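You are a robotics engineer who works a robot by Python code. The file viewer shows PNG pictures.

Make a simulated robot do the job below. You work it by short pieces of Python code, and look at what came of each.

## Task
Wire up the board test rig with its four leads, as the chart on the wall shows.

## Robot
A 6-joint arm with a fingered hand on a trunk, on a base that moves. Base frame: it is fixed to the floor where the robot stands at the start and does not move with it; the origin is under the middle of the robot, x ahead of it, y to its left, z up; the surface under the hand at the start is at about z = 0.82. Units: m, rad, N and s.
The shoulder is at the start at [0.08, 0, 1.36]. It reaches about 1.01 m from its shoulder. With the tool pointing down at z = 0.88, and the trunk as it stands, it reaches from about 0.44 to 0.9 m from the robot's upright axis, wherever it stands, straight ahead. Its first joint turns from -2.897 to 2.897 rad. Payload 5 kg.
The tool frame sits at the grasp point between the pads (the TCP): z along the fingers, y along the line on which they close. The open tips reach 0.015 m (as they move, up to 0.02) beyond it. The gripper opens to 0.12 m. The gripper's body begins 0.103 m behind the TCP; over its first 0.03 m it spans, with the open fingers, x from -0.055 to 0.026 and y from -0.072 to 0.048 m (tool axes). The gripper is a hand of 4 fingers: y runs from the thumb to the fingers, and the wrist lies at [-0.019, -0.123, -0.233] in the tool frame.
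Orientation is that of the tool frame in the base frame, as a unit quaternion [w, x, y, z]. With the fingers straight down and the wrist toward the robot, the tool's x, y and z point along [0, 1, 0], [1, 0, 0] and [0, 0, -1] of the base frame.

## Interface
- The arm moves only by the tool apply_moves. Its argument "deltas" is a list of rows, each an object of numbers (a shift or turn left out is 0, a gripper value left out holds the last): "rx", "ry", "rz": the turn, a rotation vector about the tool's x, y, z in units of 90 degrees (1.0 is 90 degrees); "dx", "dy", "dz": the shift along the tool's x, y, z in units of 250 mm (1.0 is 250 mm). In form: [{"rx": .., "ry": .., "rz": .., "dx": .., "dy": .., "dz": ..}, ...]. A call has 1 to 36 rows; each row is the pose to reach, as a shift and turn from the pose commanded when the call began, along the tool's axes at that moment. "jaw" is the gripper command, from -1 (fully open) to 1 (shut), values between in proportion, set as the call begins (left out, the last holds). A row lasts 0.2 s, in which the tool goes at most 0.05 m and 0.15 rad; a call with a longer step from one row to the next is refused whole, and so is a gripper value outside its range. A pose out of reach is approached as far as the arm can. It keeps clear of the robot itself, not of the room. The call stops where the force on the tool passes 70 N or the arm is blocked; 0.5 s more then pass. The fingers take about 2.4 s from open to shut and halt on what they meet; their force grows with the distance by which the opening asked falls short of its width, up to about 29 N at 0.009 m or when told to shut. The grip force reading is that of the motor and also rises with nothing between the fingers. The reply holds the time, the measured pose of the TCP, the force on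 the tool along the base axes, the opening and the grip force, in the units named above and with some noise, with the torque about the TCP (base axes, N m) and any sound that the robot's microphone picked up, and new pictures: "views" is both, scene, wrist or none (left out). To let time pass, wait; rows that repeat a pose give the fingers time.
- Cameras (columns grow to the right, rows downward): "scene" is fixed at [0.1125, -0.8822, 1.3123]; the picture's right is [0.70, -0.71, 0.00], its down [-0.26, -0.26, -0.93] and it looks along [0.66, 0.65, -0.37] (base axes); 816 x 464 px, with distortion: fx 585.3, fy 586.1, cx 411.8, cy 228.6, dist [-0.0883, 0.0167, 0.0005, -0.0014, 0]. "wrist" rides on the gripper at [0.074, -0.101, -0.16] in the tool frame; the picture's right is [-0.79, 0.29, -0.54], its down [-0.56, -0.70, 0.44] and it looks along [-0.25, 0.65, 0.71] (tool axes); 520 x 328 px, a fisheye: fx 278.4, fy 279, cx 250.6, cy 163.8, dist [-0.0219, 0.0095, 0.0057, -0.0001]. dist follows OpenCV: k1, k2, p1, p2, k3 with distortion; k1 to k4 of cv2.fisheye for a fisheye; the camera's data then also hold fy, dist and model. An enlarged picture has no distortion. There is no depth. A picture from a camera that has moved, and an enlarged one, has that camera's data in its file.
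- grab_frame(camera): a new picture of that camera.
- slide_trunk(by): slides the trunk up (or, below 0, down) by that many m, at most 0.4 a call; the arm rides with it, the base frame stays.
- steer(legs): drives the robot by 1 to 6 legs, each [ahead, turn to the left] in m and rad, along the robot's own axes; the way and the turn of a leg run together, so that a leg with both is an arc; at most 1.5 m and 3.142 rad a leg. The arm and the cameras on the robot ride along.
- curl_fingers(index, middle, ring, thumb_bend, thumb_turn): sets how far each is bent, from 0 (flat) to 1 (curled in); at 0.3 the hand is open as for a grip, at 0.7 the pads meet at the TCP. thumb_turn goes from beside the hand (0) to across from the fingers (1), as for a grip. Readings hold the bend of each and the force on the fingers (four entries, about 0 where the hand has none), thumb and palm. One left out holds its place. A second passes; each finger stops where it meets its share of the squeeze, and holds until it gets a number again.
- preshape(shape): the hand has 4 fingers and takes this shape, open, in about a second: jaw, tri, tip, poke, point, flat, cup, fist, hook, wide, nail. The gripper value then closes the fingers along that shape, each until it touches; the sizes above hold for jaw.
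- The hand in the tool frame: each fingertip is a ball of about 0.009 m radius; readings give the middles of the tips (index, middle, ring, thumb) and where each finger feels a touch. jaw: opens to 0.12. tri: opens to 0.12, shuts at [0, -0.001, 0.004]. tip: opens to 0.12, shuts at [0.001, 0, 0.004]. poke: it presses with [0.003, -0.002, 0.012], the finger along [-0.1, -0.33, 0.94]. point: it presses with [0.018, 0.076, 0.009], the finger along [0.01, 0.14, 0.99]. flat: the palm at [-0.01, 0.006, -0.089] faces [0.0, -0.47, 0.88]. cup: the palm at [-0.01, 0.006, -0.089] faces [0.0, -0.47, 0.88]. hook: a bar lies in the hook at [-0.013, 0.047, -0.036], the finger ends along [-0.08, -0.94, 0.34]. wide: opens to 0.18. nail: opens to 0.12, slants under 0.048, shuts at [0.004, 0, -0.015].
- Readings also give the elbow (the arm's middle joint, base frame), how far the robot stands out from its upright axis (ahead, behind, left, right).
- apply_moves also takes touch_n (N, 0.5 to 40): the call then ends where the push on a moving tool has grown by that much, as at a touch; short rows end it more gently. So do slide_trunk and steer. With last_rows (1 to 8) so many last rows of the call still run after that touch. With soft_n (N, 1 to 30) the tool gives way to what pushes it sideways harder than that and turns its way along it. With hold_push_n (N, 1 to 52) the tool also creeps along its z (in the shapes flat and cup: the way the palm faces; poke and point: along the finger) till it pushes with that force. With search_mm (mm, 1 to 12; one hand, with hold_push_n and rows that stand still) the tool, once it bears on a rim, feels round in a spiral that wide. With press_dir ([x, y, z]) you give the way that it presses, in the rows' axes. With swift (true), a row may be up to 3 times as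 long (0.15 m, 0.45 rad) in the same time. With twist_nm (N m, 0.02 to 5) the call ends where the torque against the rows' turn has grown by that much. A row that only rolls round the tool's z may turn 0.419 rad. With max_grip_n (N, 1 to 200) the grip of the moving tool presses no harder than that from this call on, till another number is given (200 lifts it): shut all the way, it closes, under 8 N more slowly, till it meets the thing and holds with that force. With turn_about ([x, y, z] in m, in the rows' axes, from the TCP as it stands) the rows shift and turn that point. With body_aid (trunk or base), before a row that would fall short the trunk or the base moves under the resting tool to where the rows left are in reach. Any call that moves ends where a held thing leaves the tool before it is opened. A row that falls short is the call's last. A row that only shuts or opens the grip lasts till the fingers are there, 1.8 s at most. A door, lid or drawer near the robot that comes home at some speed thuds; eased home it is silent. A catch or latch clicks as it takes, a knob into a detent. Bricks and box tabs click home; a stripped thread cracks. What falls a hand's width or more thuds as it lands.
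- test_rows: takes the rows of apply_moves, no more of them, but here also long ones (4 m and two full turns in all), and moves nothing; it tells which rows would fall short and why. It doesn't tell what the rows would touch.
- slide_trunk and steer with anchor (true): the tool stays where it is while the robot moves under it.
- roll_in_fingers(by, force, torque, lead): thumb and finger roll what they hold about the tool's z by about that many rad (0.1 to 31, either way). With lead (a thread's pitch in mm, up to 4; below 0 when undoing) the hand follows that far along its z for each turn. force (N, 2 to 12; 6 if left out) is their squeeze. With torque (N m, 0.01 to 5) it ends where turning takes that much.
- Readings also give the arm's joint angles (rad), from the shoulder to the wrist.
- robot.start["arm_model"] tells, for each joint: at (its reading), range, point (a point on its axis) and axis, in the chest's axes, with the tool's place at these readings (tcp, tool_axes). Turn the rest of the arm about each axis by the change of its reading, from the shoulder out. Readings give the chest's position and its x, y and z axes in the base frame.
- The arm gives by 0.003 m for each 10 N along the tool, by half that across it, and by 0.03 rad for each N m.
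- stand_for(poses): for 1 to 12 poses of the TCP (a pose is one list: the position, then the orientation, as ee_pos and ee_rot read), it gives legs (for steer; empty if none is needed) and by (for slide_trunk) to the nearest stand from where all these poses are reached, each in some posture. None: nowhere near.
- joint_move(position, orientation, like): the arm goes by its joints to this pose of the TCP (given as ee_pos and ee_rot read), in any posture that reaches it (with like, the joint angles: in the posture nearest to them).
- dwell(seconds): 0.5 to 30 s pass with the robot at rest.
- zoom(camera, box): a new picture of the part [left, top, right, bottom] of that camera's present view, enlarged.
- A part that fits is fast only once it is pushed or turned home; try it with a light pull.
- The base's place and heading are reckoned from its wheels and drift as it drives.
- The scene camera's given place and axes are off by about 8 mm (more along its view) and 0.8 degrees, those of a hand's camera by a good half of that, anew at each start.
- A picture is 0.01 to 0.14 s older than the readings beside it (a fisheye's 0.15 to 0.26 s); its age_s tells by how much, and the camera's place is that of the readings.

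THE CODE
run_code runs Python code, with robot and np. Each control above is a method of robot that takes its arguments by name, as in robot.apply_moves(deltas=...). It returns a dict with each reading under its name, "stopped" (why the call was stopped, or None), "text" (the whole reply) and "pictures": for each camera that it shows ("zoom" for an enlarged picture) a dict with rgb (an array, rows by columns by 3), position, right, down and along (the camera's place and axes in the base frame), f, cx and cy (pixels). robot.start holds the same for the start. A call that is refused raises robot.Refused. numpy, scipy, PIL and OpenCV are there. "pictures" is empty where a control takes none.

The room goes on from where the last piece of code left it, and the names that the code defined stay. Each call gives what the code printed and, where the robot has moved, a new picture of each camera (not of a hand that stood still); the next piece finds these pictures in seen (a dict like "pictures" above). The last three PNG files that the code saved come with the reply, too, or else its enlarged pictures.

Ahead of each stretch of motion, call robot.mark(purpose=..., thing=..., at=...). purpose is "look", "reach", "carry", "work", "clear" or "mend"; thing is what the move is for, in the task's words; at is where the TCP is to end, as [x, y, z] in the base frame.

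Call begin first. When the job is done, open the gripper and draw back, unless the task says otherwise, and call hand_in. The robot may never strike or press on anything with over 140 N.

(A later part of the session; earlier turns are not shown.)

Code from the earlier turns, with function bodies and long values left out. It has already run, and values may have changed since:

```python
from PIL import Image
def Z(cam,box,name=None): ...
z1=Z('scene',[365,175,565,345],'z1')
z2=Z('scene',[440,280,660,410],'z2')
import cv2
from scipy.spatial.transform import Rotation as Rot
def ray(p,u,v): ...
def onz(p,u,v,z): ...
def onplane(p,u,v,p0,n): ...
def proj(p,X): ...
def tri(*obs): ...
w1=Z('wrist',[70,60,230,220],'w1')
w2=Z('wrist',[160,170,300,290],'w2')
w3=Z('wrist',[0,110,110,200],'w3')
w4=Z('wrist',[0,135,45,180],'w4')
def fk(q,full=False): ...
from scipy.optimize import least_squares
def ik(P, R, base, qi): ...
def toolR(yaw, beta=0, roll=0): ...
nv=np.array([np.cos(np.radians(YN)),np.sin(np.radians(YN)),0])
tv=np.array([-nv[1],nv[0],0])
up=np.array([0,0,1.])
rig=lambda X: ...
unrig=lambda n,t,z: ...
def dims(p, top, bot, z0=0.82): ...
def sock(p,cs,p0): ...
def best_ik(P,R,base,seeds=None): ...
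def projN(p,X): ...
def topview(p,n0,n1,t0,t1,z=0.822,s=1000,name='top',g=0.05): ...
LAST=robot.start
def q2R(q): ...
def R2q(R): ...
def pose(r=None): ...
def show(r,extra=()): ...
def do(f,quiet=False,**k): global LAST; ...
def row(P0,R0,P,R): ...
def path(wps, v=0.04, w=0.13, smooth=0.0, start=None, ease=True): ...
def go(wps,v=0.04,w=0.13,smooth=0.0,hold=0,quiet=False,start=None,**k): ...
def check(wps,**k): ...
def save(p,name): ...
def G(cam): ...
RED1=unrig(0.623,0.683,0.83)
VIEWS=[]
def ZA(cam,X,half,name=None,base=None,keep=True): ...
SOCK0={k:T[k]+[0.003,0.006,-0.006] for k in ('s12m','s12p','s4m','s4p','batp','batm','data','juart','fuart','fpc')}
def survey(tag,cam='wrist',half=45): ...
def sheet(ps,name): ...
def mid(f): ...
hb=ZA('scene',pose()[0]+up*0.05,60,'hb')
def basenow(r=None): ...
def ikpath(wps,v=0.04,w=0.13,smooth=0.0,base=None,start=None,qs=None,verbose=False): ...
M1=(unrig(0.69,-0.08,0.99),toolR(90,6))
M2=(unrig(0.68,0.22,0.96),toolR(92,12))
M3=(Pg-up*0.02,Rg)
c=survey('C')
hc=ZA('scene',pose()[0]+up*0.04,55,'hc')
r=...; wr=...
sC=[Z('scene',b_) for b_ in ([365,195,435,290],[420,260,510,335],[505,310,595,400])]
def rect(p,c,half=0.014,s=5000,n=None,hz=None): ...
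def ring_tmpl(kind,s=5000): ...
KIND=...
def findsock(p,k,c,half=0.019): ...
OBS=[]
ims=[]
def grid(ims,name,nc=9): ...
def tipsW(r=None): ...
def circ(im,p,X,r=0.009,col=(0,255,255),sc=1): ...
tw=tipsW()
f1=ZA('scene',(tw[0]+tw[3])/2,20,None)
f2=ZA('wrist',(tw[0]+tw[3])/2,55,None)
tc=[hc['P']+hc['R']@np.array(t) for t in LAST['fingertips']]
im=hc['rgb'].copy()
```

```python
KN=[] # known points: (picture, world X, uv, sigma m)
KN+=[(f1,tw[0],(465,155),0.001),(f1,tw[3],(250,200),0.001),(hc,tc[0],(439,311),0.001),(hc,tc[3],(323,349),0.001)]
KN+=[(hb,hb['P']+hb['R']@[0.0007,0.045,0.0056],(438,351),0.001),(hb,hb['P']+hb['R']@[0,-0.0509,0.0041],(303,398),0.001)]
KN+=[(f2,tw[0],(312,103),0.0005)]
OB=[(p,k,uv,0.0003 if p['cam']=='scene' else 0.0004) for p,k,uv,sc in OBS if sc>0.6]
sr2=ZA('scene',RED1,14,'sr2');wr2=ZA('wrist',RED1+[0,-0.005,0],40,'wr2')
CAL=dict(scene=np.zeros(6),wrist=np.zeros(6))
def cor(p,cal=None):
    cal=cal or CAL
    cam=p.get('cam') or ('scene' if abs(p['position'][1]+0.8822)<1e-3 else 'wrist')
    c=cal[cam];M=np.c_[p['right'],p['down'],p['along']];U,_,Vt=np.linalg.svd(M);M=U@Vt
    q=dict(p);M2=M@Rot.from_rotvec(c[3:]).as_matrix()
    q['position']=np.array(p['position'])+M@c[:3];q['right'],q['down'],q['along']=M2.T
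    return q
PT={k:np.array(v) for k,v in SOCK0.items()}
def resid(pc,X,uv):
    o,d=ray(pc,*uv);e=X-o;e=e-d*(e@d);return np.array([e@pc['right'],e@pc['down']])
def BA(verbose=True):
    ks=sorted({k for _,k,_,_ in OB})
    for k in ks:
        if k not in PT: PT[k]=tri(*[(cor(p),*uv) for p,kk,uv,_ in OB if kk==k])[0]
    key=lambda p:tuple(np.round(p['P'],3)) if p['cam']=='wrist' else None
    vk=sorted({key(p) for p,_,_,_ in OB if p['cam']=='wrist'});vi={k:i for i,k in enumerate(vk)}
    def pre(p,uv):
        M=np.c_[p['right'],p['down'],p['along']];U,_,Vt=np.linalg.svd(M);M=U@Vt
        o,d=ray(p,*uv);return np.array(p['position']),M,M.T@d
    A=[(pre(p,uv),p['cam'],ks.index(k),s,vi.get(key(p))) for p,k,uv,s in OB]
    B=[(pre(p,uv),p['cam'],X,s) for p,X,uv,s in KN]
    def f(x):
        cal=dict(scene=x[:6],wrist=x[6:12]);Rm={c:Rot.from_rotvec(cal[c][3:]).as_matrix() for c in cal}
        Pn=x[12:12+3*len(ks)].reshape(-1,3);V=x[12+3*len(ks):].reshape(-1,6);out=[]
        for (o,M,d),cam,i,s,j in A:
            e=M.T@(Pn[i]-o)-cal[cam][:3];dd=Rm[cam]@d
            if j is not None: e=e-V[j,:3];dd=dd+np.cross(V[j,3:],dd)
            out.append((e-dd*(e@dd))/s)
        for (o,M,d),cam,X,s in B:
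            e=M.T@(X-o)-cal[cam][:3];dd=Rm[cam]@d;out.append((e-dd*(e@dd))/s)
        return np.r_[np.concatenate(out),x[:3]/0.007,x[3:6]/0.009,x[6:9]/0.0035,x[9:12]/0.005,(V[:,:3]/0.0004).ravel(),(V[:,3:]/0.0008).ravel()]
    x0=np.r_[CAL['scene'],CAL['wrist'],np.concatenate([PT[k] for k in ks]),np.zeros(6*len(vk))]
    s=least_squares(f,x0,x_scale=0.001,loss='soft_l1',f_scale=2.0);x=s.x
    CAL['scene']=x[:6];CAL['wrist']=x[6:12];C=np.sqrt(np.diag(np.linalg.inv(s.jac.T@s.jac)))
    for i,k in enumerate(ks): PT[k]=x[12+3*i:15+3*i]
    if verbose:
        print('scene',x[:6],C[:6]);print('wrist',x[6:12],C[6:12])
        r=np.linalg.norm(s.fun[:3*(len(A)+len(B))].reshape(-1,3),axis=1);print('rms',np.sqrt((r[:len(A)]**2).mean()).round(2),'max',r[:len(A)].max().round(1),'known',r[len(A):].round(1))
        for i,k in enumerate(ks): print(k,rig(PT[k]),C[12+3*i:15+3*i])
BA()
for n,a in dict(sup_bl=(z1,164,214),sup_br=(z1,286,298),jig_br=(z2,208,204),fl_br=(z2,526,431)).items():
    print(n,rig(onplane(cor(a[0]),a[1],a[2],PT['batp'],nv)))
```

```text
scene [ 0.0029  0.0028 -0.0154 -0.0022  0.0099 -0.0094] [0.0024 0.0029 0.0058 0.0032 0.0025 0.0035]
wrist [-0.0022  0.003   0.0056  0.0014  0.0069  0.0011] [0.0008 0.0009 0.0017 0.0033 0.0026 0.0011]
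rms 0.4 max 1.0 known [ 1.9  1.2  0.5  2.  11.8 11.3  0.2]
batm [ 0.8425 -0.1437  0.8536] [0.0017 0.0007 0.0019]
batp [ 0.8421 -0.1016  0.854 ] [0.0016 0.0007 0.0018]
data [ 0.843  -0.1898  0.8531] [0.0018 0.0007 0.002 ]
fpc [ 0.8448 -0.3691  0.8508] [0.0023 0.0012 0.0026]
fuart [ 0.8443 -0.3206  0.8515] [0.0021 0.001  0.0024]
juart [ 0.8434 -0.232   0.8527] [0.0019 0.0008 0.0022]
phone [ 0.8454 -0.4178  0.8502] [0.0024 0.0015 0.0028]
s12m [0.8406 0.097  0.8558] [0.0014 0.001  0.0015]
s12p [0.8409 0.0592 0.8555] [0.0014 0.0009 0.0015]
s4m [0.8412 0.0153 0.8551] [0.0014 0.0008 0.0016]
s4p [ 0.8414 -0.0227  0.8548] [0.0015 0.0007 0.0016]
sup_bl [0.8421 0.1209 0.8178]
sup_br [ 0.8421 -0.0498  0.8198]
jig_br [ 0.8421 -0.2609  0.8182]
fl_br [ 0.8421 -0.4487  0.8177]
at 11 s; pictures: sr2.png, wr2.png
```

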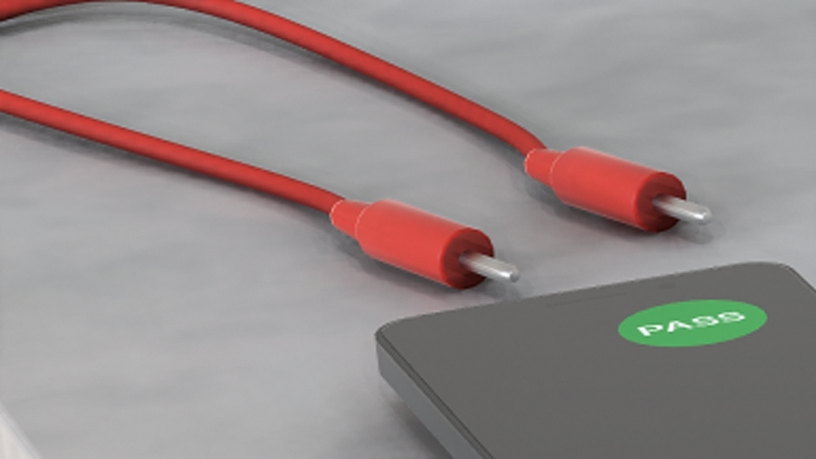

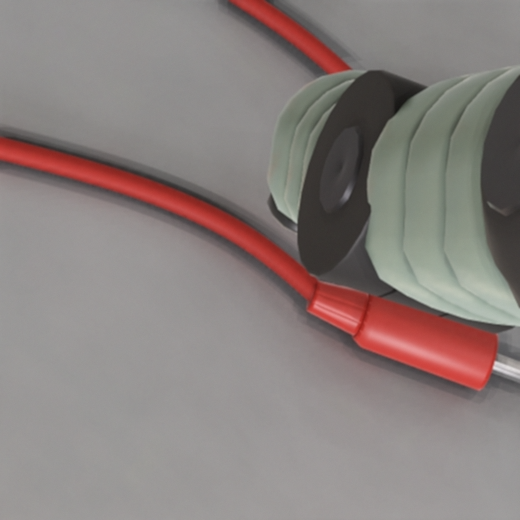

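```python
KN=[k for k in KN if k[0] is not hb]
OB+=[(sr2,'r1tip',(516,275),0.0005),(wr,'r1tip',(516,356),0.0005),(sr2,'r1boot',(339,213),0.0007),(wr,'r1boot',(328,288),0.0007)]
LEVEL=[list(SOCK0.keys())]
import inspect
def BA(verbose=True):
    ks=sorted({k for _,k,_,_ in OB})
    for k in ks:
        if k not in PT: PT[k]=tri(*[(cor(p),*uv) for p,kk,uv,_ in OB if kk==k])[0]
    key=lambda p:tuple(np.round(p['P'],3)) if p['cam']=='wrist' else None
    vk=sorted({key(p) for p,_,_,_ in OB if p['cam']=='wrist'});vi={k:i for i,k in enumerate(vk)}
    def pre(p,uv):
        M=np.c_[p['right'],p['down'],p['along']];U,_,Vt=np.linalg.svd(M);M=U@Vt
        o,d=ray(p,*uv);return np.array(p['position']),M,M.T@d
    A=[(pre(p,uv),p['cam'],ks.index(k),s,vi.get(key(p))) for p,k,uv,s in OB]
    B=[(pre(p,uv),p['cam'],X,s) for p,X,uv,s in KN]
    LV=[[ks.index(k) for k in g if k in ks] for g in LEVEL]
    def f(x):
        cal=dict(scene=x[:6],wrist=x[6:12]);Rm={c:Rot.from_rotvec(cal[c][3:]).as_matrix() for c in cal}
        Pn=x[12:12+3*len(ks)].reshape(-1,3);V=x[12+3*len(ks):].reshape(-1,6);out=[]
        for (o,M,d),cam,i,s,j in A:
            e=M.T@(Pn[i]-o)-cal[cam][:3];dd=Rm[cam]@d
            if j is not None: e=e-V[j,:3];dd=dd+np.cross(V[j,3:],dd)
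            out.append((e-dd*(e@dd))/s)
        for (o,M,d),cam,X,s in B:
            e=M.T@(X-o)-cal[cam][:3];dd=Rm[cam]@d;out.append((e-dd*(e@dd))/s)
        for g in LV: out.append((Pn[g,2]-Pn[g,2].mean())/0.0004)
        return np.r_[np.concatenate(out),x[:3]/0.007,x[3:6]/0.009,x[6:9]/0.0035,x[9:12]/0.005,(V[:,:3]/0.0005).ravel(),(V[:,3:]/0.001).ravel()]
    x0=np.r_[CAL['scene'],CAL['wrist'],np.concatenate([PT[k] for k in ks]),np.zeros(6*len(vk))]
    s=least_squares(f,x0,x_scale=0.001,loss='soft_l1',f_scale=2.0);x=s.x
    CAL['scene']=x[:6];CAL['wrist']=x[6:12];C=np.sqrt(np.diag(np.linalg.inv(s.jac.T@s.jac)))
    for i,k in enumerate(ks): PT[k]=x[12+3*i:15+3*i]
    if verbose:
        print('scene',x[:6],C[:6]);print('wrist',x[6:12],C[6:12])
        r=np.linalg.norm(s.fun[:3*(len(A)+len(B))].reshape(-1,3),axis=1);print('rms',np.sqrt((r[:len(A)]**2).mean()).round(2),'max',r[:len(A)].max().round(1),'known',r[len(A):].round(1))
        for i,k in enumerate(ks): print(k,rig(PT[k]),C[12+3*i:15+3*i])
BA()
for n,a in dict(sup_bl=(z1,164,214),sup_br=(z1,286,298),jig_br=(z2,208,204),fl_br=(z2,526,431)).items():
    print(n,rig(onplane(cor(a[0]),a[1],a[2],PT['batp'],nv)))
zc=(PT['r1tip'][2]+PT['r1boot'][2])/2
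for n,a in dict(tip=(516,356),front=(466,338),rear=(366,305),boot=(328,288)).items(): print(n,onz(cor(wr),*a,zc),rig(onz(cor(wr),*a,zc)))
d=PT['r1tip']-PT['r1boot'];print(np.degrees(np.arctan2(d[1],d[0])),np.linalg.norm(d))
print('r2',rig(onz(cor(sr2),708,214,zc)),rig(onz(cor(sr2),533,162,zc)))
```

```text
scene [ 0.0067  0.0022  0.0007 -0.0021  0.0042 -0.0087] [0.002  0.0029 0.0031 0.0032 0.0019 0.0037]
wrist [-0.003   0.0015  0.001  -0.0041  0.0091  0.001 ] [0.0008 0.0009 0.0009 0.0033 0.0027 0.0011]
rms 0.35 max 0.8 known [1.4 1.8 1.1 1.  0.4]
batm [ 0.8381 -0.1444  0.8578] [0.0011 0.0007 0.0012]
batp [ 0.838  -0.1025  0.8579] [0.001  0.0007 0.0012]
data [ 0.8381 -0.1904  0.8579] [0.0011 0.0007 0.0012]
fpc [ 0.8381 -0.3681  0.8578] [0.0012 0.001  0.0013]
fuart [ 0.8382 -0.3202  0.8578] [0.0012 0.0009 0.0013]
juart [ 0.8381 -0.2323  0.8579] [0.0011 0.0008 0.0012]
phone [ 0.8382 -0.416   0.8577] [0.0013 0.0012 0.0013]
r1boot [0.6191 0.664  0.8274] [0.001  0.001  0.0011]
r1tip [0.6372 0.6183 0.8259] [0.0009 0.0009 0.0009]
s12m [0.8379 0.0962 0.8579] [0.0011 0.001  0.0012]
s12p [0.8379 0.0583 0.8579] [0.0011 0.0009 0.0012]
s4m [0.8379 0.0144 0.8579] [0.001  0.0008 0.0012]
s4p [ 0.8379 -0.0236  0.858 ] [0.001  0.0008 0.0012]
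sup_bl [0.838  0.1177 0.8216]
sup_br [ 0.838  -0.0512  0.8242]
jig_br [ 0.838  -0.2593  0.8232]
fl_br [ 0.838  -0.4437  0.8233]
tip [0.759  0.4605 0.8266] [0.6371 0.6184 0.8266]
front [0.7573 0.4735 0.8266] [0.6325 0.6306 0.8266]
rear [0.7532 0.4988 0.8266] [0.6228 0.6544 0.8266]
boot [0.7526 0.5087 0.8266] [0.62   0.6639 0.8266]
-81.3158329915406 0.04920749236545023
r2 [0.6743 0.6323 0.8266] [0.6558 0.6776 0.8266]
at 11 s; pictures: none, as the robot has not moved
```

```python
TZ=0.8206
def graspP(c,R,h=0.0097): # TCP for ball centres h over the bench at c
    return np.array([c[0],c[1],TZ+h])-R@[0,0,0.004]
Rr=toolR(98.7,14);Pr=graspP([0.7553,0.4861],Rr)
robot.mark(purpose='reach',thing='red lead plug',at=Pr.tolist())
wp=[(Pr+up*0.04,Rr),(Pr+up*0.009,Rr)]
e,_=ikpath(wp+[(Pr-up*0.004,Rr)],v=0.025)
if e<1e-3:
    r=go(wp,v=0.022,jaw=0.62,smooth=0.7);print(r['fingertips'])
    a=ZA('wrist',Pr,45,'a');b=ZA('scene',Pr+up*0.01,18,'b')
    for n,q_ in dict(tip=PT['r1tip'],boot=PT['r1boot']).items(): print(n,proj(cor(a),q_))
```

```text
rows 7 maxerr 0.0000 qmin [-0.64  0.91  0.    0.82 -0.13 -1.2   0.55] qmax [-0.61  1.05  0.    0.91 -0.1  -1.05  0.65] maxstep 0.05
t 13.3 stop None rig [0.6292 0.6427 0.8443] F(rig) [ 0.4 -0.4  1.2] M [0.0, 0.01, 0.02] open 0.0228 grip 0.1 q [-0.607, 0.923, 0.0, 0.838, -0.099, -1.082, 0.552]
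   > joints allow a turn about the tool's z of: [0.524, -0.873]
[[0.0004, 0.0195, 0.0047], [-0.0112, -0.004, -0.0557], [-0.0328, -0.0094, -0.0647], [-0.0005, -0.0211, 0.0038]]
tip [407.2736 328.5098]
boot [ 96.6746 178.6939]
at 13 s; pictures: scene, wrist, a.png, b.png
```

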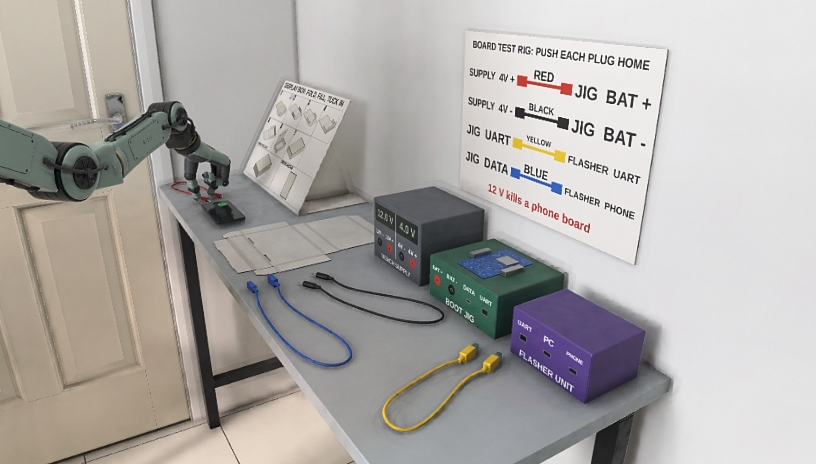

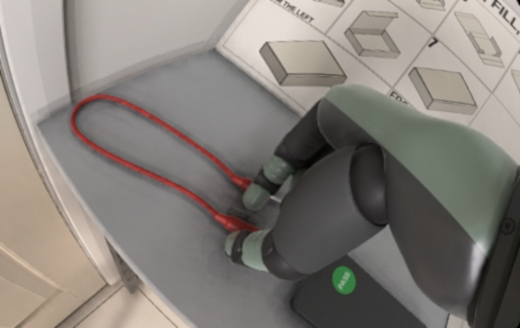

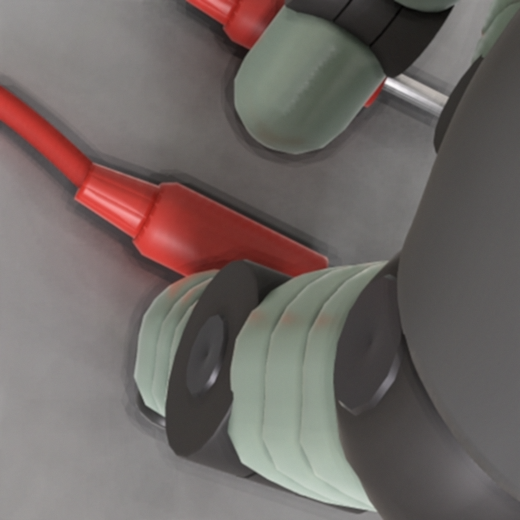

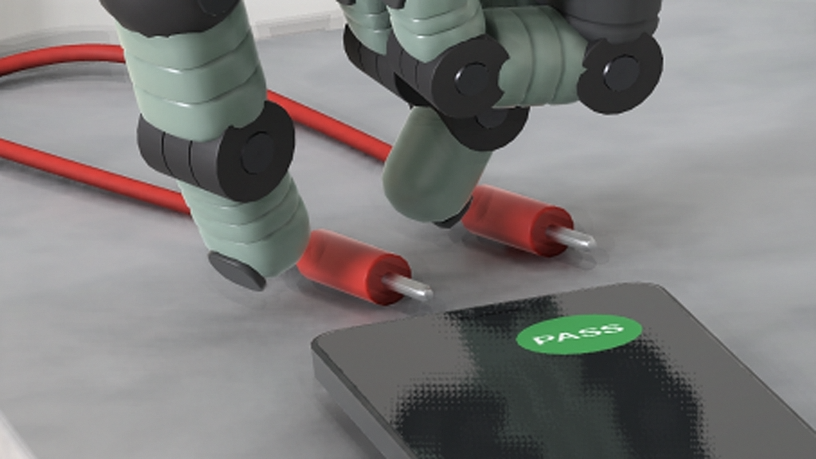

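```python
OB.append((a,'r1boot',(87,181),0.0005))
r=go([(Pr-up*0.005+[-0.001,0,0],Rr)],v=0.003,touch_n=2.0)
print(r['text'])
print([rig(t) for t in tipsW()])
```

```text
t 14.9 stop stopped in row 6: the force on the tool changed by as much as was asked; the commanded pose now lies on the row's line, as far along as the tool got rig [0.6257 0.6432 0.8358] F(rig) [ 0.9 -0.5  0.7] M [0.02, 0.01, 0.0] open 0.0228 grip 0.0 q [-0.607, 0.915, 0.0, 0.836, -0.101, -1.072, 0.553]
   > touch: [-, -, -, [-0.0072, -0.0229, 0.0153]]
   > joints allow a turn about the tool's z of: [0.524, -0.873]
   > stopped in row 6: the force on the tool changed by as much as was asked; the commanded pose now lies on the row's line, as far along as the tool got
clock: 14.9
ee_pos: [0.7535, 0.4873, 0.8358]
ee_rot: [-0.092, 0.645, 0.754, 0.08]
contact_force: [0.8, -0.7, 0.7]
moment: [0.02, 0.01, 0.0]
opening: 0.0228
grip_force: 0.0
shape: tip
bend: [0.62, 0.93, 0.95, 0.63, 1.0]
finger forces: [0.0, 0.0, 0.1, 0.0, 0.3, 0.0]
fingertips: [[0.0004, 0.0195, 0.0047], [-0.0112, -0.004, -0.0557], [-0.0328, -0.0094, -0.0647], [-0.0005, -0.0211, 0.0038]]
touch: [-, -, -, [-0.0072, -0.0229, 0.0153]]
joint angles: [-0.607, 0.915, 0.0, 0.836, -0.101, -1.072, 0.553]
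elbow: [0.3617, 0.1988, 1.0315]
joints allow a turn about the tool's z of: [0.524, -0.873]
trunk travel left (down, up): [-0.532, 0.308]
robot x, y, heading: [0.0004, 0.002, 0.001]
stands out: [0.812, 0.296, 0.512, 0.338]
chest position: [0.0, 0.0, 1.2529]
chest axes: [[1.0, 0.0, 0.0001], [0.0, 1.0, 0.0], [-0.0001, 0.0, 1.0]]
stopped in row 6: the force on the tool changed by as much as was asked; the commanded pose now lies on the row's line, as far along as the tool got
[array([0.6432, 0.6519, 0.8314]), array([0.6309, 0.6191, 0.8871]), array([0.6345, 0.5956, 0.8906]), array([0.6059, 0.6358, 0.832 ])]
at 15 s; pictures: scene, wrist
```

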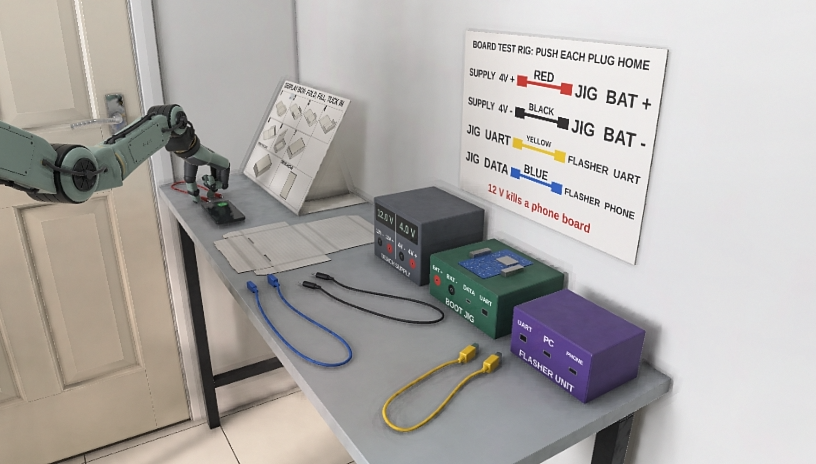

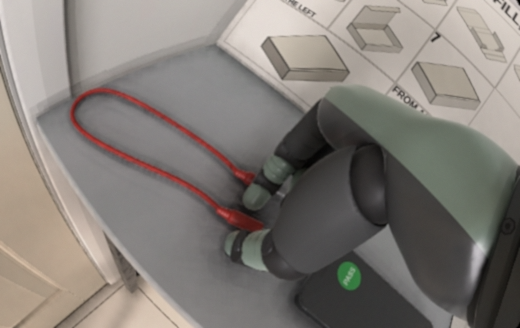

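```python
TZ=0.820
r=do(robot.apply_moves,deltas=[{}],jaw=1.0)
print(r['fingertips'],r['finger forces'],r['bend'])
a=ZA('wrist',Pr,45,'a');b=ZA('scene',Pr+up*0.01,14,'b')
```

```text
t 16.2 stop None rig [0.6271 0.6422 0.8373] F(rig) [0.8 0.4 2.4] M [0.0, -0.02, -0.02] open 0.0 grip 4.6 q [-0.606, 0.916, 0.0, 0.836, -0.101, -1.07, 0.553]
   > mean force: [0.1, 0.22, 1.54]
   > touch: [[0.0022, 0.0006, 0.0088], -, -, [-0.0006, -0.0059, 0.0078]]
   > joints allow a turn about the tool's z of: [0.524, -0.873]
[[0.0028, 0.0062, 0.0043], [-0.0107, -0.0043, -0.0582], [-0.0333, -0.0079, -0.0689], [0.0004, -0.0127, 0.0045]] [7.1, 0.0, 0.0, 0.0, 8.6, 0.1] [0.66, 0.94, 0.96, 0.7, 1.0]
at 16 s; pictures: scene, wrist, a.png, b.png
```

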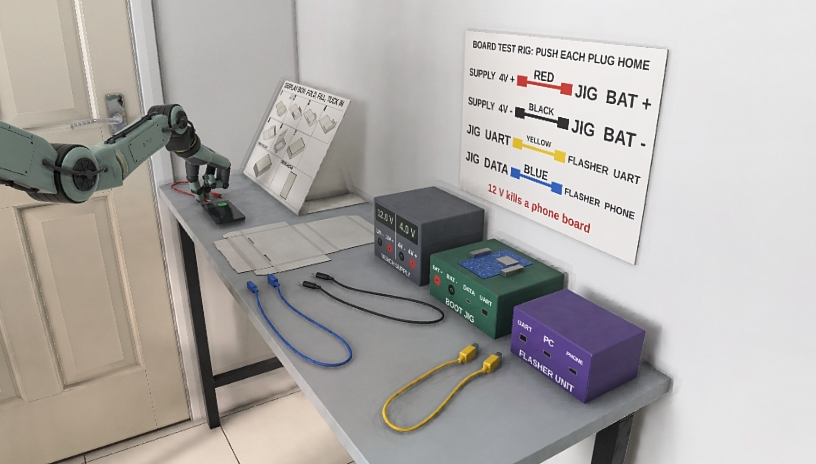

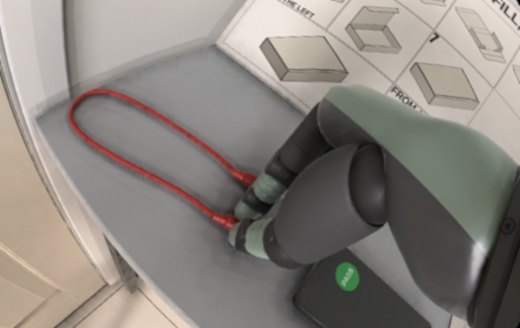

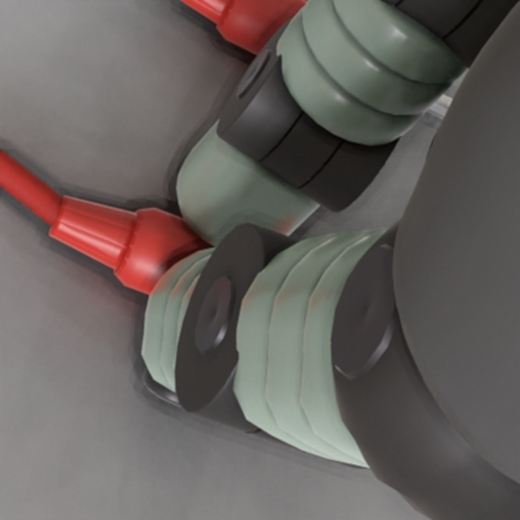

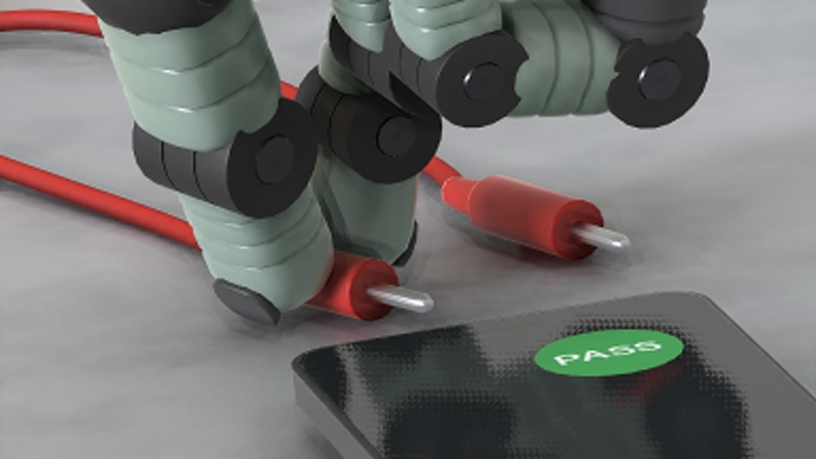

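```python
robot.mark(purpose='carry',thing='red lead',at=[0.70,-0.1,0.9])
P,R=pose()
r=go([(P+up*0.02,R)],v=0.006,hold=1)
print(r['fingertips'],r['finger forces'],r['bend'])
a=ZA('wrist',pose()[0],45,'a');b=ZA('scene',Pr+up*0.02,14,'b')
```

```text
t 17.9 stop None rig [0.6297 0.6425 0.8557] F(rig) [-0.9 -0.4  0.7] M [0.0, 0.0, 0.02] open 0.0 grip 13.4 q [-0.606, 0.925, 0.0, 0.871, -0.099, -1.117, 0.548]
   > joints allow a turn about the tool's z of: [0.524, -0.873]
[[0.0044, 0.0033, 0.0051], [-0.0105, -0.0032, -0.0592], [-0.0333, -0.0079, -0.0689], [-0.001, -0.0089, 0.0043]] [0.0, 0.1, 0.0, 0.0, 0.0, 0.0] [0.69, 0.95, 0.97, 0.7, 1.0]
at 20 s; pictures: scene, wrist, a.png, b.png
```

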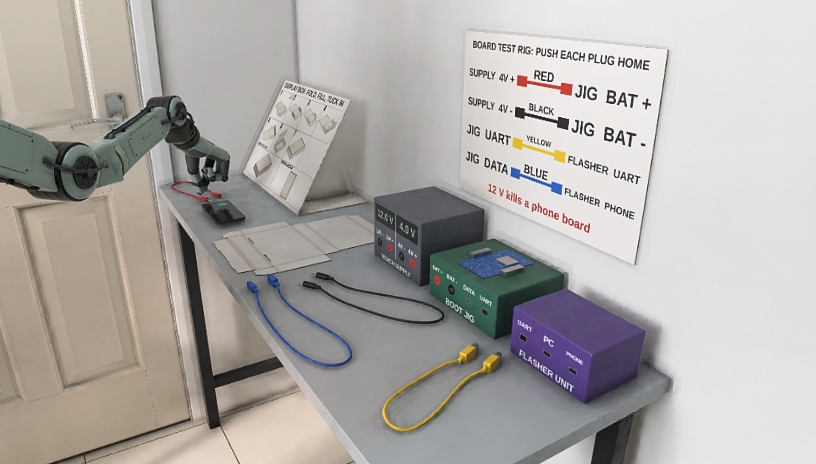

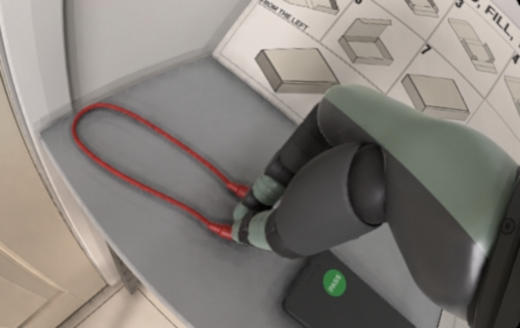

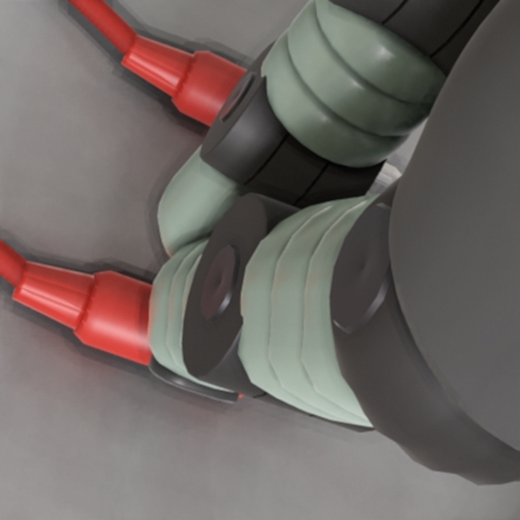

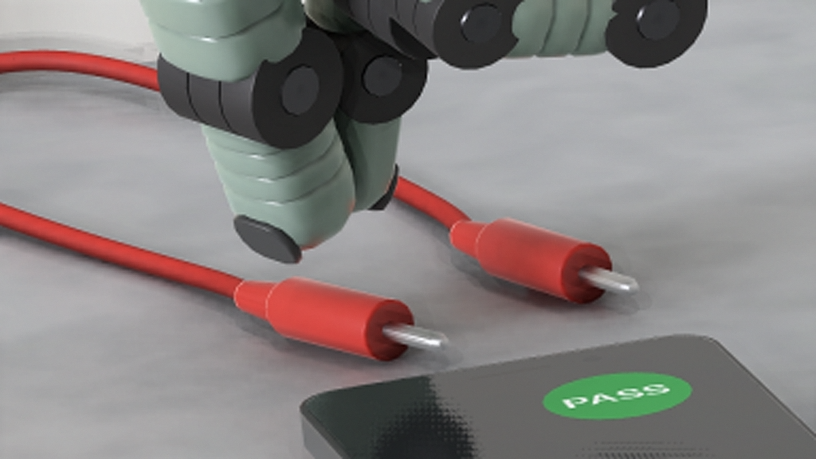

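```python
zc=0.826
t_=onz(cor(b),445,341,zc);b_=onz(cor(b),242,294,zc);b2=onz(cor(a),17,281,zc);print(t_,b_,b2)
robot.mark(purpose='mend',thing='red lead plug',at=Pr.tolist())
r=do(robot.preshape,shape='nail');print(r['fingertips'],r['bend'])
P,R=pose()
Rr=toolR(102,4)
wp=[(P+up*0.002,Rr)]
e,_=ikpath(wp+[(P-up*0.04,Rr)],v=0.025)
if e<1e-3:
    r=go(wp,w=0.03,jaw=0.62,hold=5);print(r['fingertips'],r['bend'])
    a=ZA('wrist',pose()[0],55,'a');b=ZA('scene',Pr+up*0.03,20,'b')
```

```text
[0.7612 0.4628 0.826 ] [0.748 0.511 0.826] [0.746  0.5107 0.826 ]
t 21.3 stop None rig [0.6297 0.6425 0.8557] F(rig) [-0.1  0.6 -0.3] M [-0.01, 0.01, -0.01] open 0.1138 grip 0.1 q [-0.606, 0.925, 0.0, 0.871, -0.099, -1.117, 0.548]
[[0.0002, 0.0668, 0.0035], [-0.0114, -0.0054, -0.0563], [-0.0336, -0.0084, -0.066], [-0.0006, -0.0651, 0.0038]] [0.31, 0.93, 0.95, 0.33, 0.98]
rows 5 maxerr 0.0000 qmin [-0.65  0.95  0.    0.61 -0.24 -1.13  0.5 ] qmax [-0.62  1.01  0.    0.83 -0.13 -1.01  0.53] maxstep 0.07
t 24.1 stop None rig [0.6277 0.6413 0.8579] F(rig) [-0.3 -0.7 -0.6] M [-0.01, -0.02, -0.02] open 0.0241 grip 0.0 q [-0.648, 0.997, 0.0, 0.759, -0.23, -1.147, 0.492]
   > mean force: [-0.02, 0.13, 0.1]
   > joints allow a turn about the tool's z of: [0.349, -0.873]
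[[0.0041, 0.0206, -0.0151], [-0.0106, -0.0036, -0.0549], [-0.0325, -0.0079, -0.0645], [0.0023, -0.022, -0.0171]] [0.72, 0.93, 0.95, 0.48, 1.0]
at 24 s; pictures: scene, wrist, a.png, b.png
```

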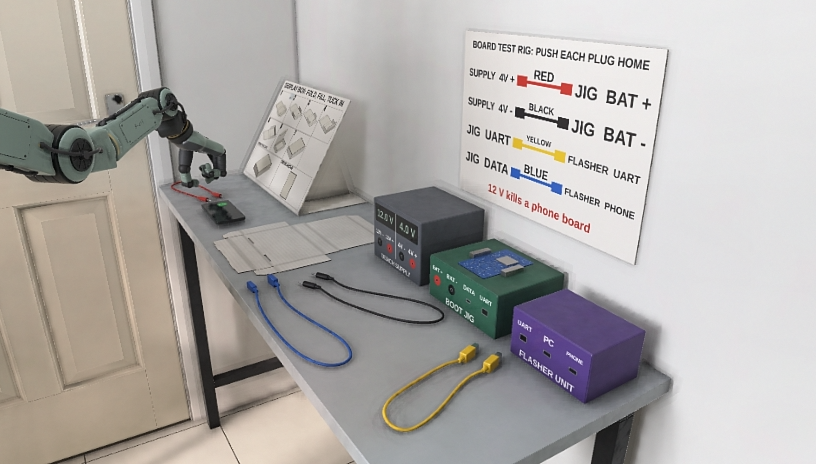

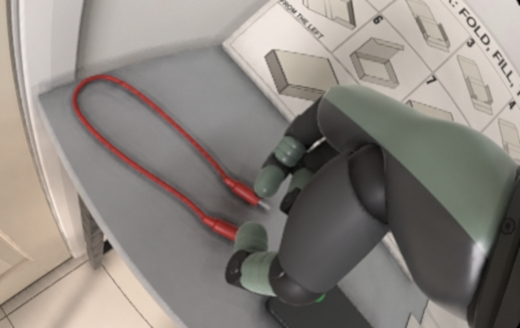

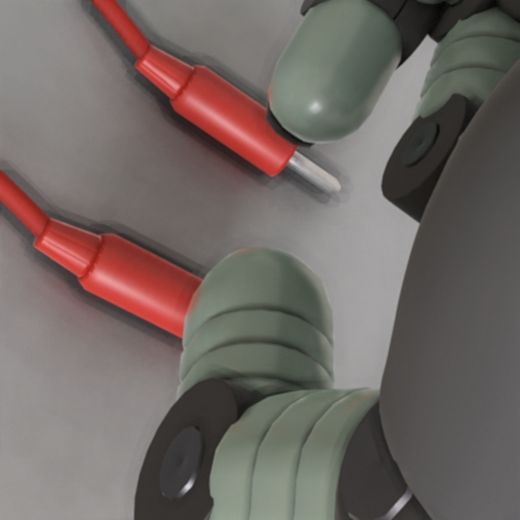

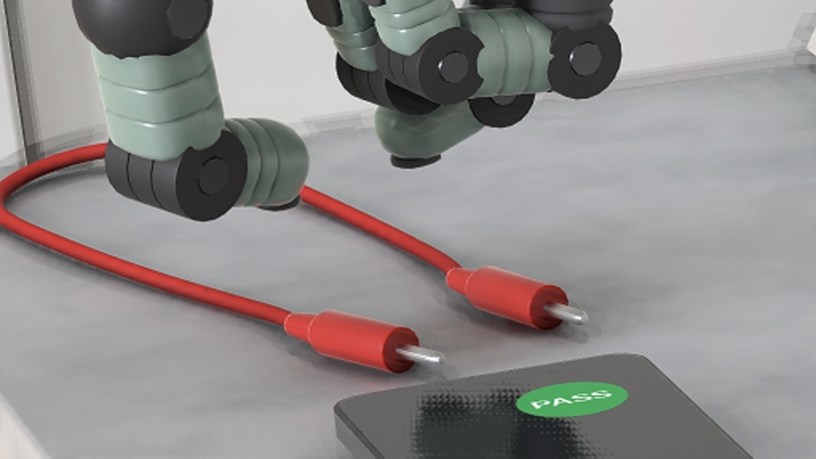

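```python
def nailP(c,R,h=0.0108,off=(0.0032,-0.0007,-0.016)):
    return np.array([c[0],c[1],TZ+h])-R@np.array(off)
Rr=toolR(105.5,2);Pr=nailP([0.7538,0.4879],Rr)-Rr[:,1]*0.002
robot.mark(purpose='reach',thing='red lead plug',at=Pr.tolist())
wp=[(Pr+up*0.014,Rr)]
e,_=ikpath(wp+[(Pr-up*0.004,Rr)],v=0.02)
if e<1e-3:
    r=go(wp,v=0.015)
    r=go([(Pr-up*0.004,Rr)],v=0.004,touch_n=2.0);print(r['fingertips'],r['finger forces'])
    print([rig(t) for t in tipsW()])
    a=ZA('wrist',pose()[0]+up*0.015,55,'a');b=ZA('scene',Pr+up*0.02,16,'b')
```

```text
rows 4 maxerr 0.0000 qmin [-0.65  1.    0.    0.62 -0.23 -1.12  0.44] qmax [-0.65  1.    0.    0.74 -0.23 -1.01  0.47] maxstep 0.05
t 24.8 stop None rig [0.626  0.6411 0.8275] F(rig) [-0.6 -0.1 -0.7] M [0.04, -0.01, -0.02] open 0.0241 grip 0.0 q [-0.649, 0.998, 0.0, 0.674, -0.23, -1.066, 0.445]
   > joints allow a turn about the tool's z of: [0.349, -0.698]
t 26.4 stop stopped in row 5: the force on the tool changed by as much as was asked; the commanded pose now lies on the row's line, as far along as the tool got rig [0.6264 0.6418 0.8196] F(rig) [-0.9 -0.1  0.8] M [0.02, -0.08, 0.01] open 0.0243 grip 0.2 q [-0.648, 1.0, 0.0, 0.648, -0.229, -1.037, 0.442]
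   > touch: [[-0.0005, 0.0416, -0.0173], -, -, -]
   > joints allow a turn about the tool's z of: [0.349, -0.698]
   > stopped in row 5: the force on the tool changed by as much as was asked; the commanded pose now lies on the row's line, as far along as the tool got
[[0.0041, 0.0206, -0.0151], [-0.0106, -0.0036, -0.0549], [-0.0325, -0.0079, -0.0645], [0.0023, -0.022, -0.0171]] [0.9, 0.0, 0.0, 0.0, 0.1, 0.0]
[array([0.6428, 0.6548, 0.8348]), array([0.6293, 0.6292, 0.8741]), array([0.6361, 0.6076, 0.883 ]), array([0.6063, 0.6329, 0.8368])]
at 27 s; pictures: scene, wrist, a.png, b.png
```

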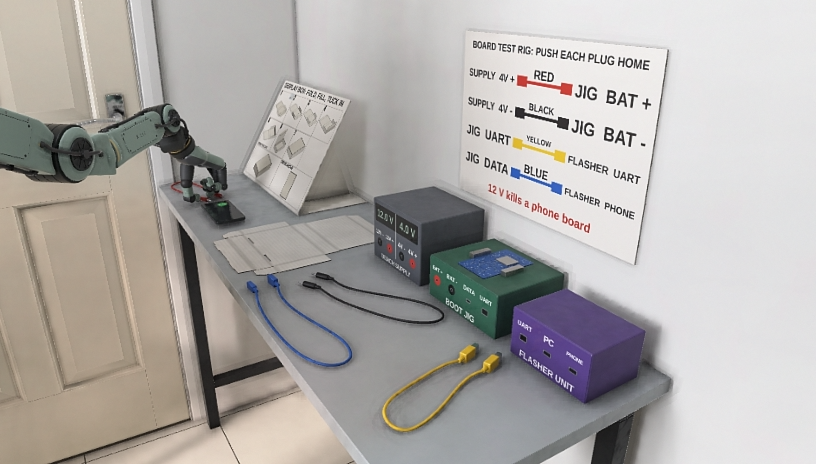

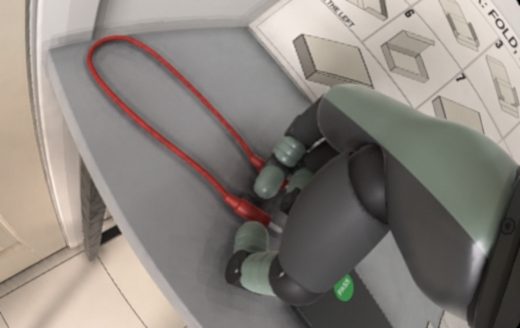

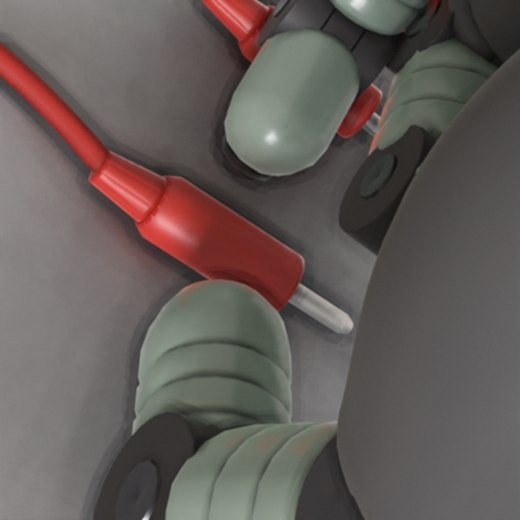

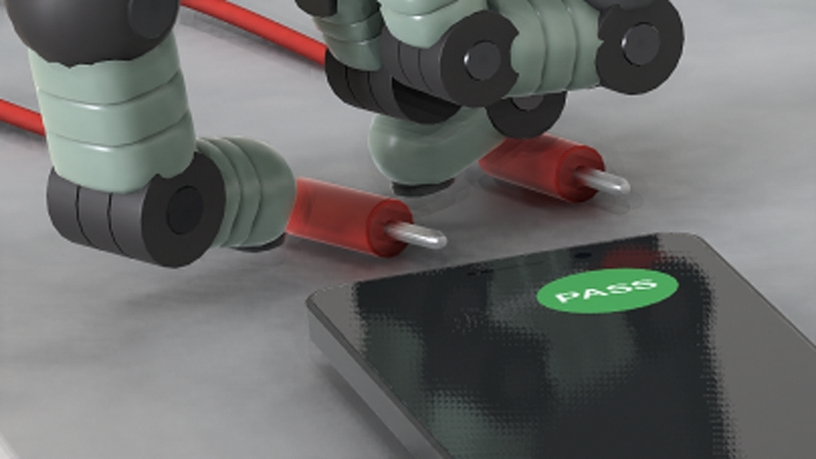

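```python
X,e=tri((cor(a),350,326),(cor(b),444,241));print('tip',X,e)
X2,e=tri((cor(a),296,292),(cor(b),390,229));print('front',X2,e)
P,R=pose()
for n,uv in dict(tip=(350,326),front=(294,286),rear=(158,202),boot=(100,168)).items():
    Y=onz(cor(a),*uv,X[2]);print(n,Y,R.T@(Y-P))
D=np.linalg.norm(X2-a['position']);print('dia',np.hypot(305-273,258-310)*D/a['f'],a['f'],D)
for i,uv in ((0,(274,125)),(3,(215,350))):
    print(proj(cor(a),tipsW()[i]),uv)
print(proj(cor(b),tipsW()[0]),proj(cor(b),tipsW()[3]))
```

```text
tip [0.7606 0.4623 0.8252] [0.0006, 0.0006]
front [0.7563 0.4736 0.8261] [0.0001, 0.0001]
tip [0.7598 0.4625 0.8252] [-0.0238 -0.0006 -0.0064]
front [0.7575 0.4741 0.8252] [-0.012   0.0003 -0.006 ]
rear [0.7502 0.4999 0.8252] [ 0.0147  0.0003 -0.0051]
boot [0.7471 0.5102 0.8252] [ 0.0255 -0.     -0.0047]
dia 0.01006296306220482 1228.6 0.20248760223007092
[280.3071 115.3177] (274, 125)
[224.7218 346.641 ] (215, 350)
[411.804  138.8886] [237.1311 193.0971]
at 27 s; pictures: none, as the robot has not moved
```

```python
def rotabout(P,R,pt_tool,rv_tool):
    R2=R@Rot.from_rotvec(rv_tool).as_matrix();c=P+R@np.array(pt_tool);return c-R2@np.array(pt_tool),R2
P,R=pose()
P2,R2=rotabout(P,R,(0.003,0.0206,-0.015),[-np.radians(3),0,0]);P2=P2-R[:,1]*0.005+up*0.001
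r=go([(P2,R2)],v=0.004,quiet=True)
r=go([(P2-up*0.009,R2)],v=0.003,touch_n=2.5);print(r['fingertips'],r['finger forces'])
print([rig(t) for t in tipsW()])
a=ZA('wrist',pose()[0]+up*0.015,55,'a');b=ZA('scene',Pr+up*0.02,16,'b')
```

```text
t 29.1 stop stopped in row 5: the force on the tool changed by as much as was asked; the commanded pose now lies on the row's line, as far along as the tool got rig [0.6224 0.6412 0.8142] F(rig) [ 0.5 -1.5  1.2] M [0.03, -0.02, 0.01] open 0.0227 grip 0.0 q [-0.658, 0.93, 0.0, 0.754, -0.255, -1.025, 0.456]
   > touch: [-, -, -, [0.0012, -0.0221, -0.0063]]
   > joints allow a turn about the tool's z of: [0.349, -0.873]
   > stopped in row 5: the force on the tool changed by as much as was asked; the commanded pose now lies on the row's line, as far along as the tool got
[[0.0039, 0.0207, -0.0136], [-0.0106, -0.0036, -0.0549], [-0.0325, -0.0079, -0.0645], [0.0033, -0.0215, -0.0154]] [0.1, 0.1, 0.1, 0.0, 1.2, 0.0]
[array([0.6382, 0.6537, 0.8291]), array([0.6226, 0.627 , 0.8684]), array([0.629 , 0.6052, 0.8769]), array([0.6014, 0.633 , 0.8285])]
at 29 s; pictures: scene, wrist, a.png, b.png
```

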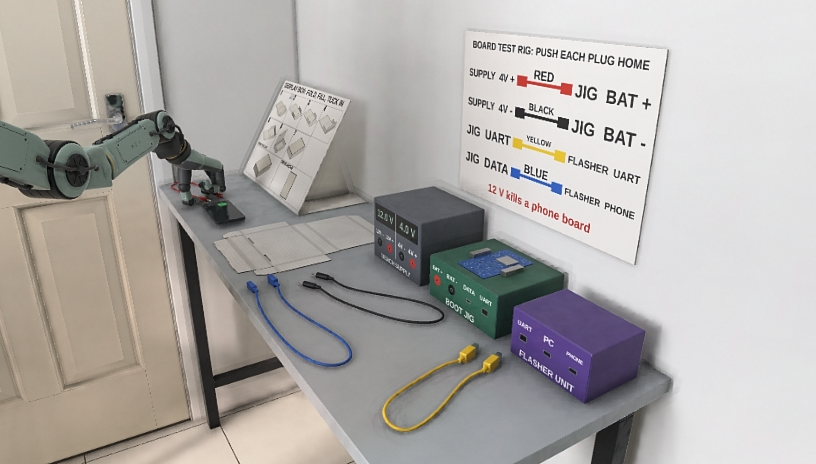

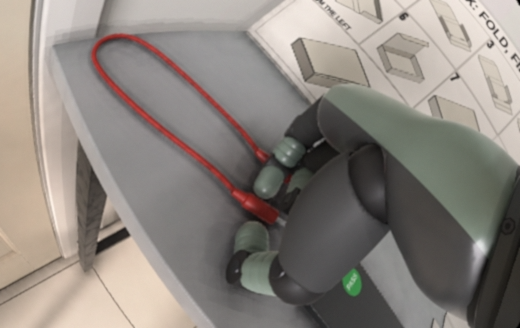

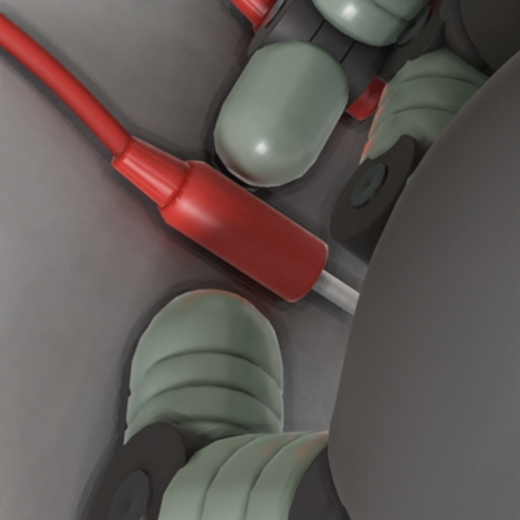

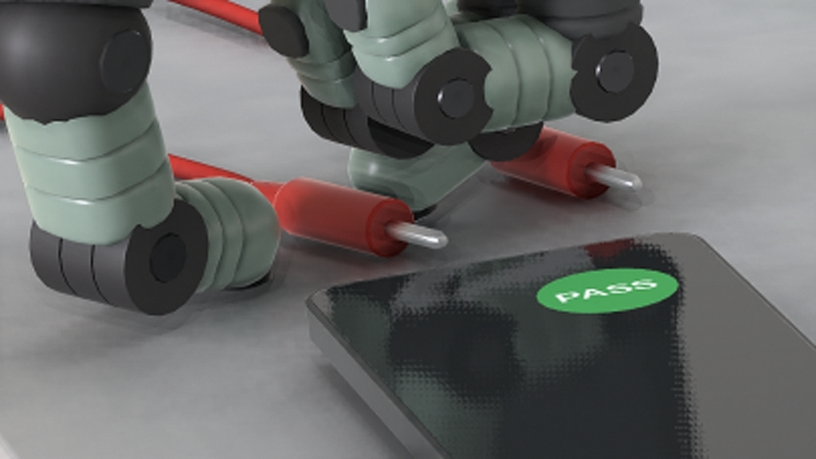

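```python
r=do(robot.apply_moves,deltas=[{}],jaw=1.0,max_grip_n=5,hold_push_n=3)
print(r['fingertips'],r['finger forces'])
robot.mark(purpose='carry',thing='red lead',at=[0.70,-0.1,0.9])
P,R=pose()
r=go([(P+up*0.024,R)],v=0.008);print(r['fingertips'],r['finger forces'])
a=ZA('wrist',pose()[0]+up*0.015,55,'a');b=ZA('scene',pose()[0]+up*0.01,16,'b')
```

```text
t 30.6 stop None rig [0.6215 0.64   0.8129] F(rig) [ 0.1 -0.6  0.9] M [0.01, -0.01, 0.01] open 0.0052 grip 3.9 q [-0.658, 0.925, 0.0, 0.761, -0.255, -1.028, 0.454]
   > touch: [[0.0066, 0.0036, -0.014], -, -, [0.0027, -0.0077, -0.0126]]
   > joints allow a turn about the tool's z of: [0.349, -0.873]
[[0.0067, 0.0081, -0.0149], [-0.0105, -0.0045, -0.0611], [-0.0333, -0.0081, -0.0712], [0.003, -0.015, -0.0165]] [3.5, 0.0, 0.1, 0.0, 3.7, 0.0]
t 32.0 stop None rig [0.6243 0.6415 0.8372] F(rig) [-0.4 -0.1 -0.4] M [0.0, 0.0, 0.02] open 0.0023 grip 4.5 q [-0.658, 0.93, 0.0, 0.817, -0.246, -1.086, 0.436]
   > touch: [[0.0036, 0.0019, -0.0109], -, -, [0.0018, -0.0085, -0.01]]
   > joints allow a turn about the tool's z of: [0.524, -0.873]
[[0.004, 0.0101, -0.0152], [-0.0109, -0.0046, -0.0667], [-0.0326, -0.0056, -0.0763], [0.002, -0.0147, -0.0164]] [3.6, 0.0, 0.1, 0.0, 4.2, 0.0]
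at 32 s; pictures: scene, wrist, a.png, b.png
```

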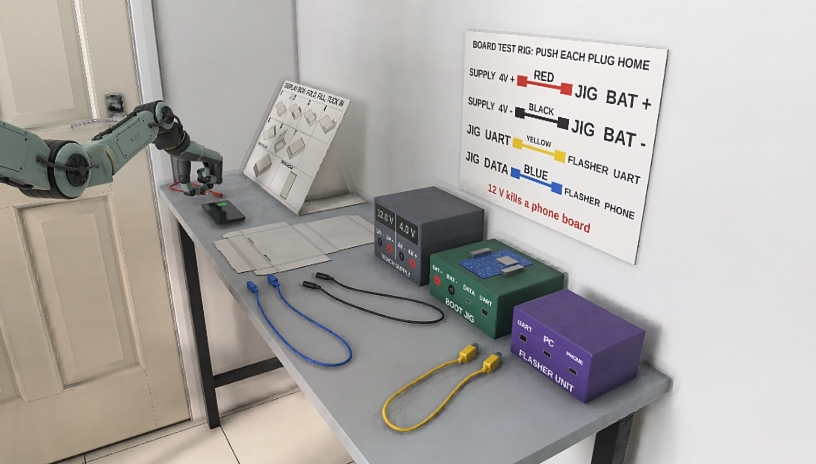

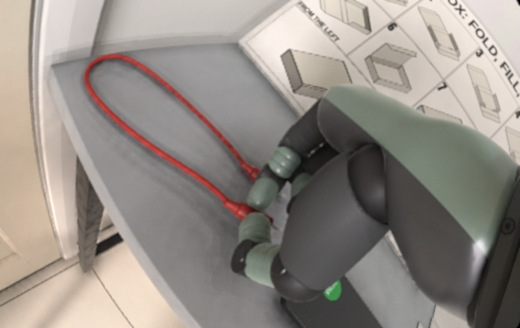

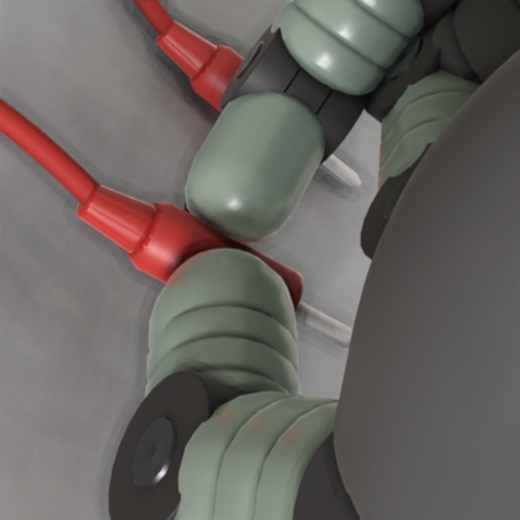

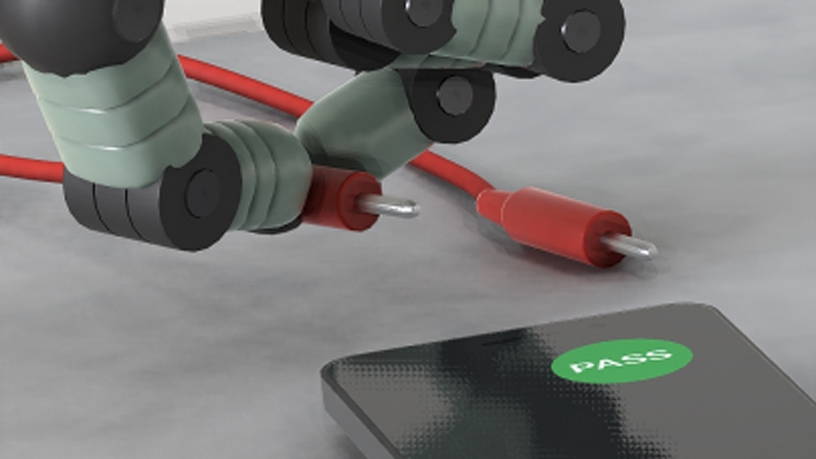

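```python
P,R=pose()
X2,e=tri((cor(a),292,308),(cor(b),361,201));print('front',R.T@(X2-P),e)
for uv in ((88,200),(147,235)):
    print(R.T@(onz(cor(a),*uv,X2[2])-P))
r=do(robot.dwell,seconds=1.0);print(r['fingertips'],r['finger forces'])
b=ZA('scene',pose()[0]+up*0.01,9,'b')
a=ZA('wrist',pose()[0]+up*0.012,30,'a')
```

```text
front [-0.0111 -0.004  -0.0097] [0.0003, 0.0003]
[ 0.0264 -0.0071 -0.0085]
[ 0.0158 -0.0069 -0.0089]
t 33.0 stop None rig [0.6242 0.6413 0.8371] F(rig) [-0.3  0.2 -0.3] M [0.01, 0.01, -0.01] open 0.0027 grip 5.1 q [-0.658, 0.93, 0.0, 0.817, -0.246, -1.087, 0.436]
   > mean force: [-0.15, 0.03, -0.13]
   > touch: [[0.0041, 0.0028, -0.0087], -, -, [0.0021, -0.008, -0.009]]
[[0.0056, 0.0085, -0.0138], [-0.0109, -0.0046, -0.0667], [-0.0326, -0.0056, -0.0763], [0.0027, -0.014, -0.0174]] [4.4, 0.0, 0.0, 0.0, 5.0, 0.0]
at 33 s; pictures: scene, wrist, b.png, a.png
```

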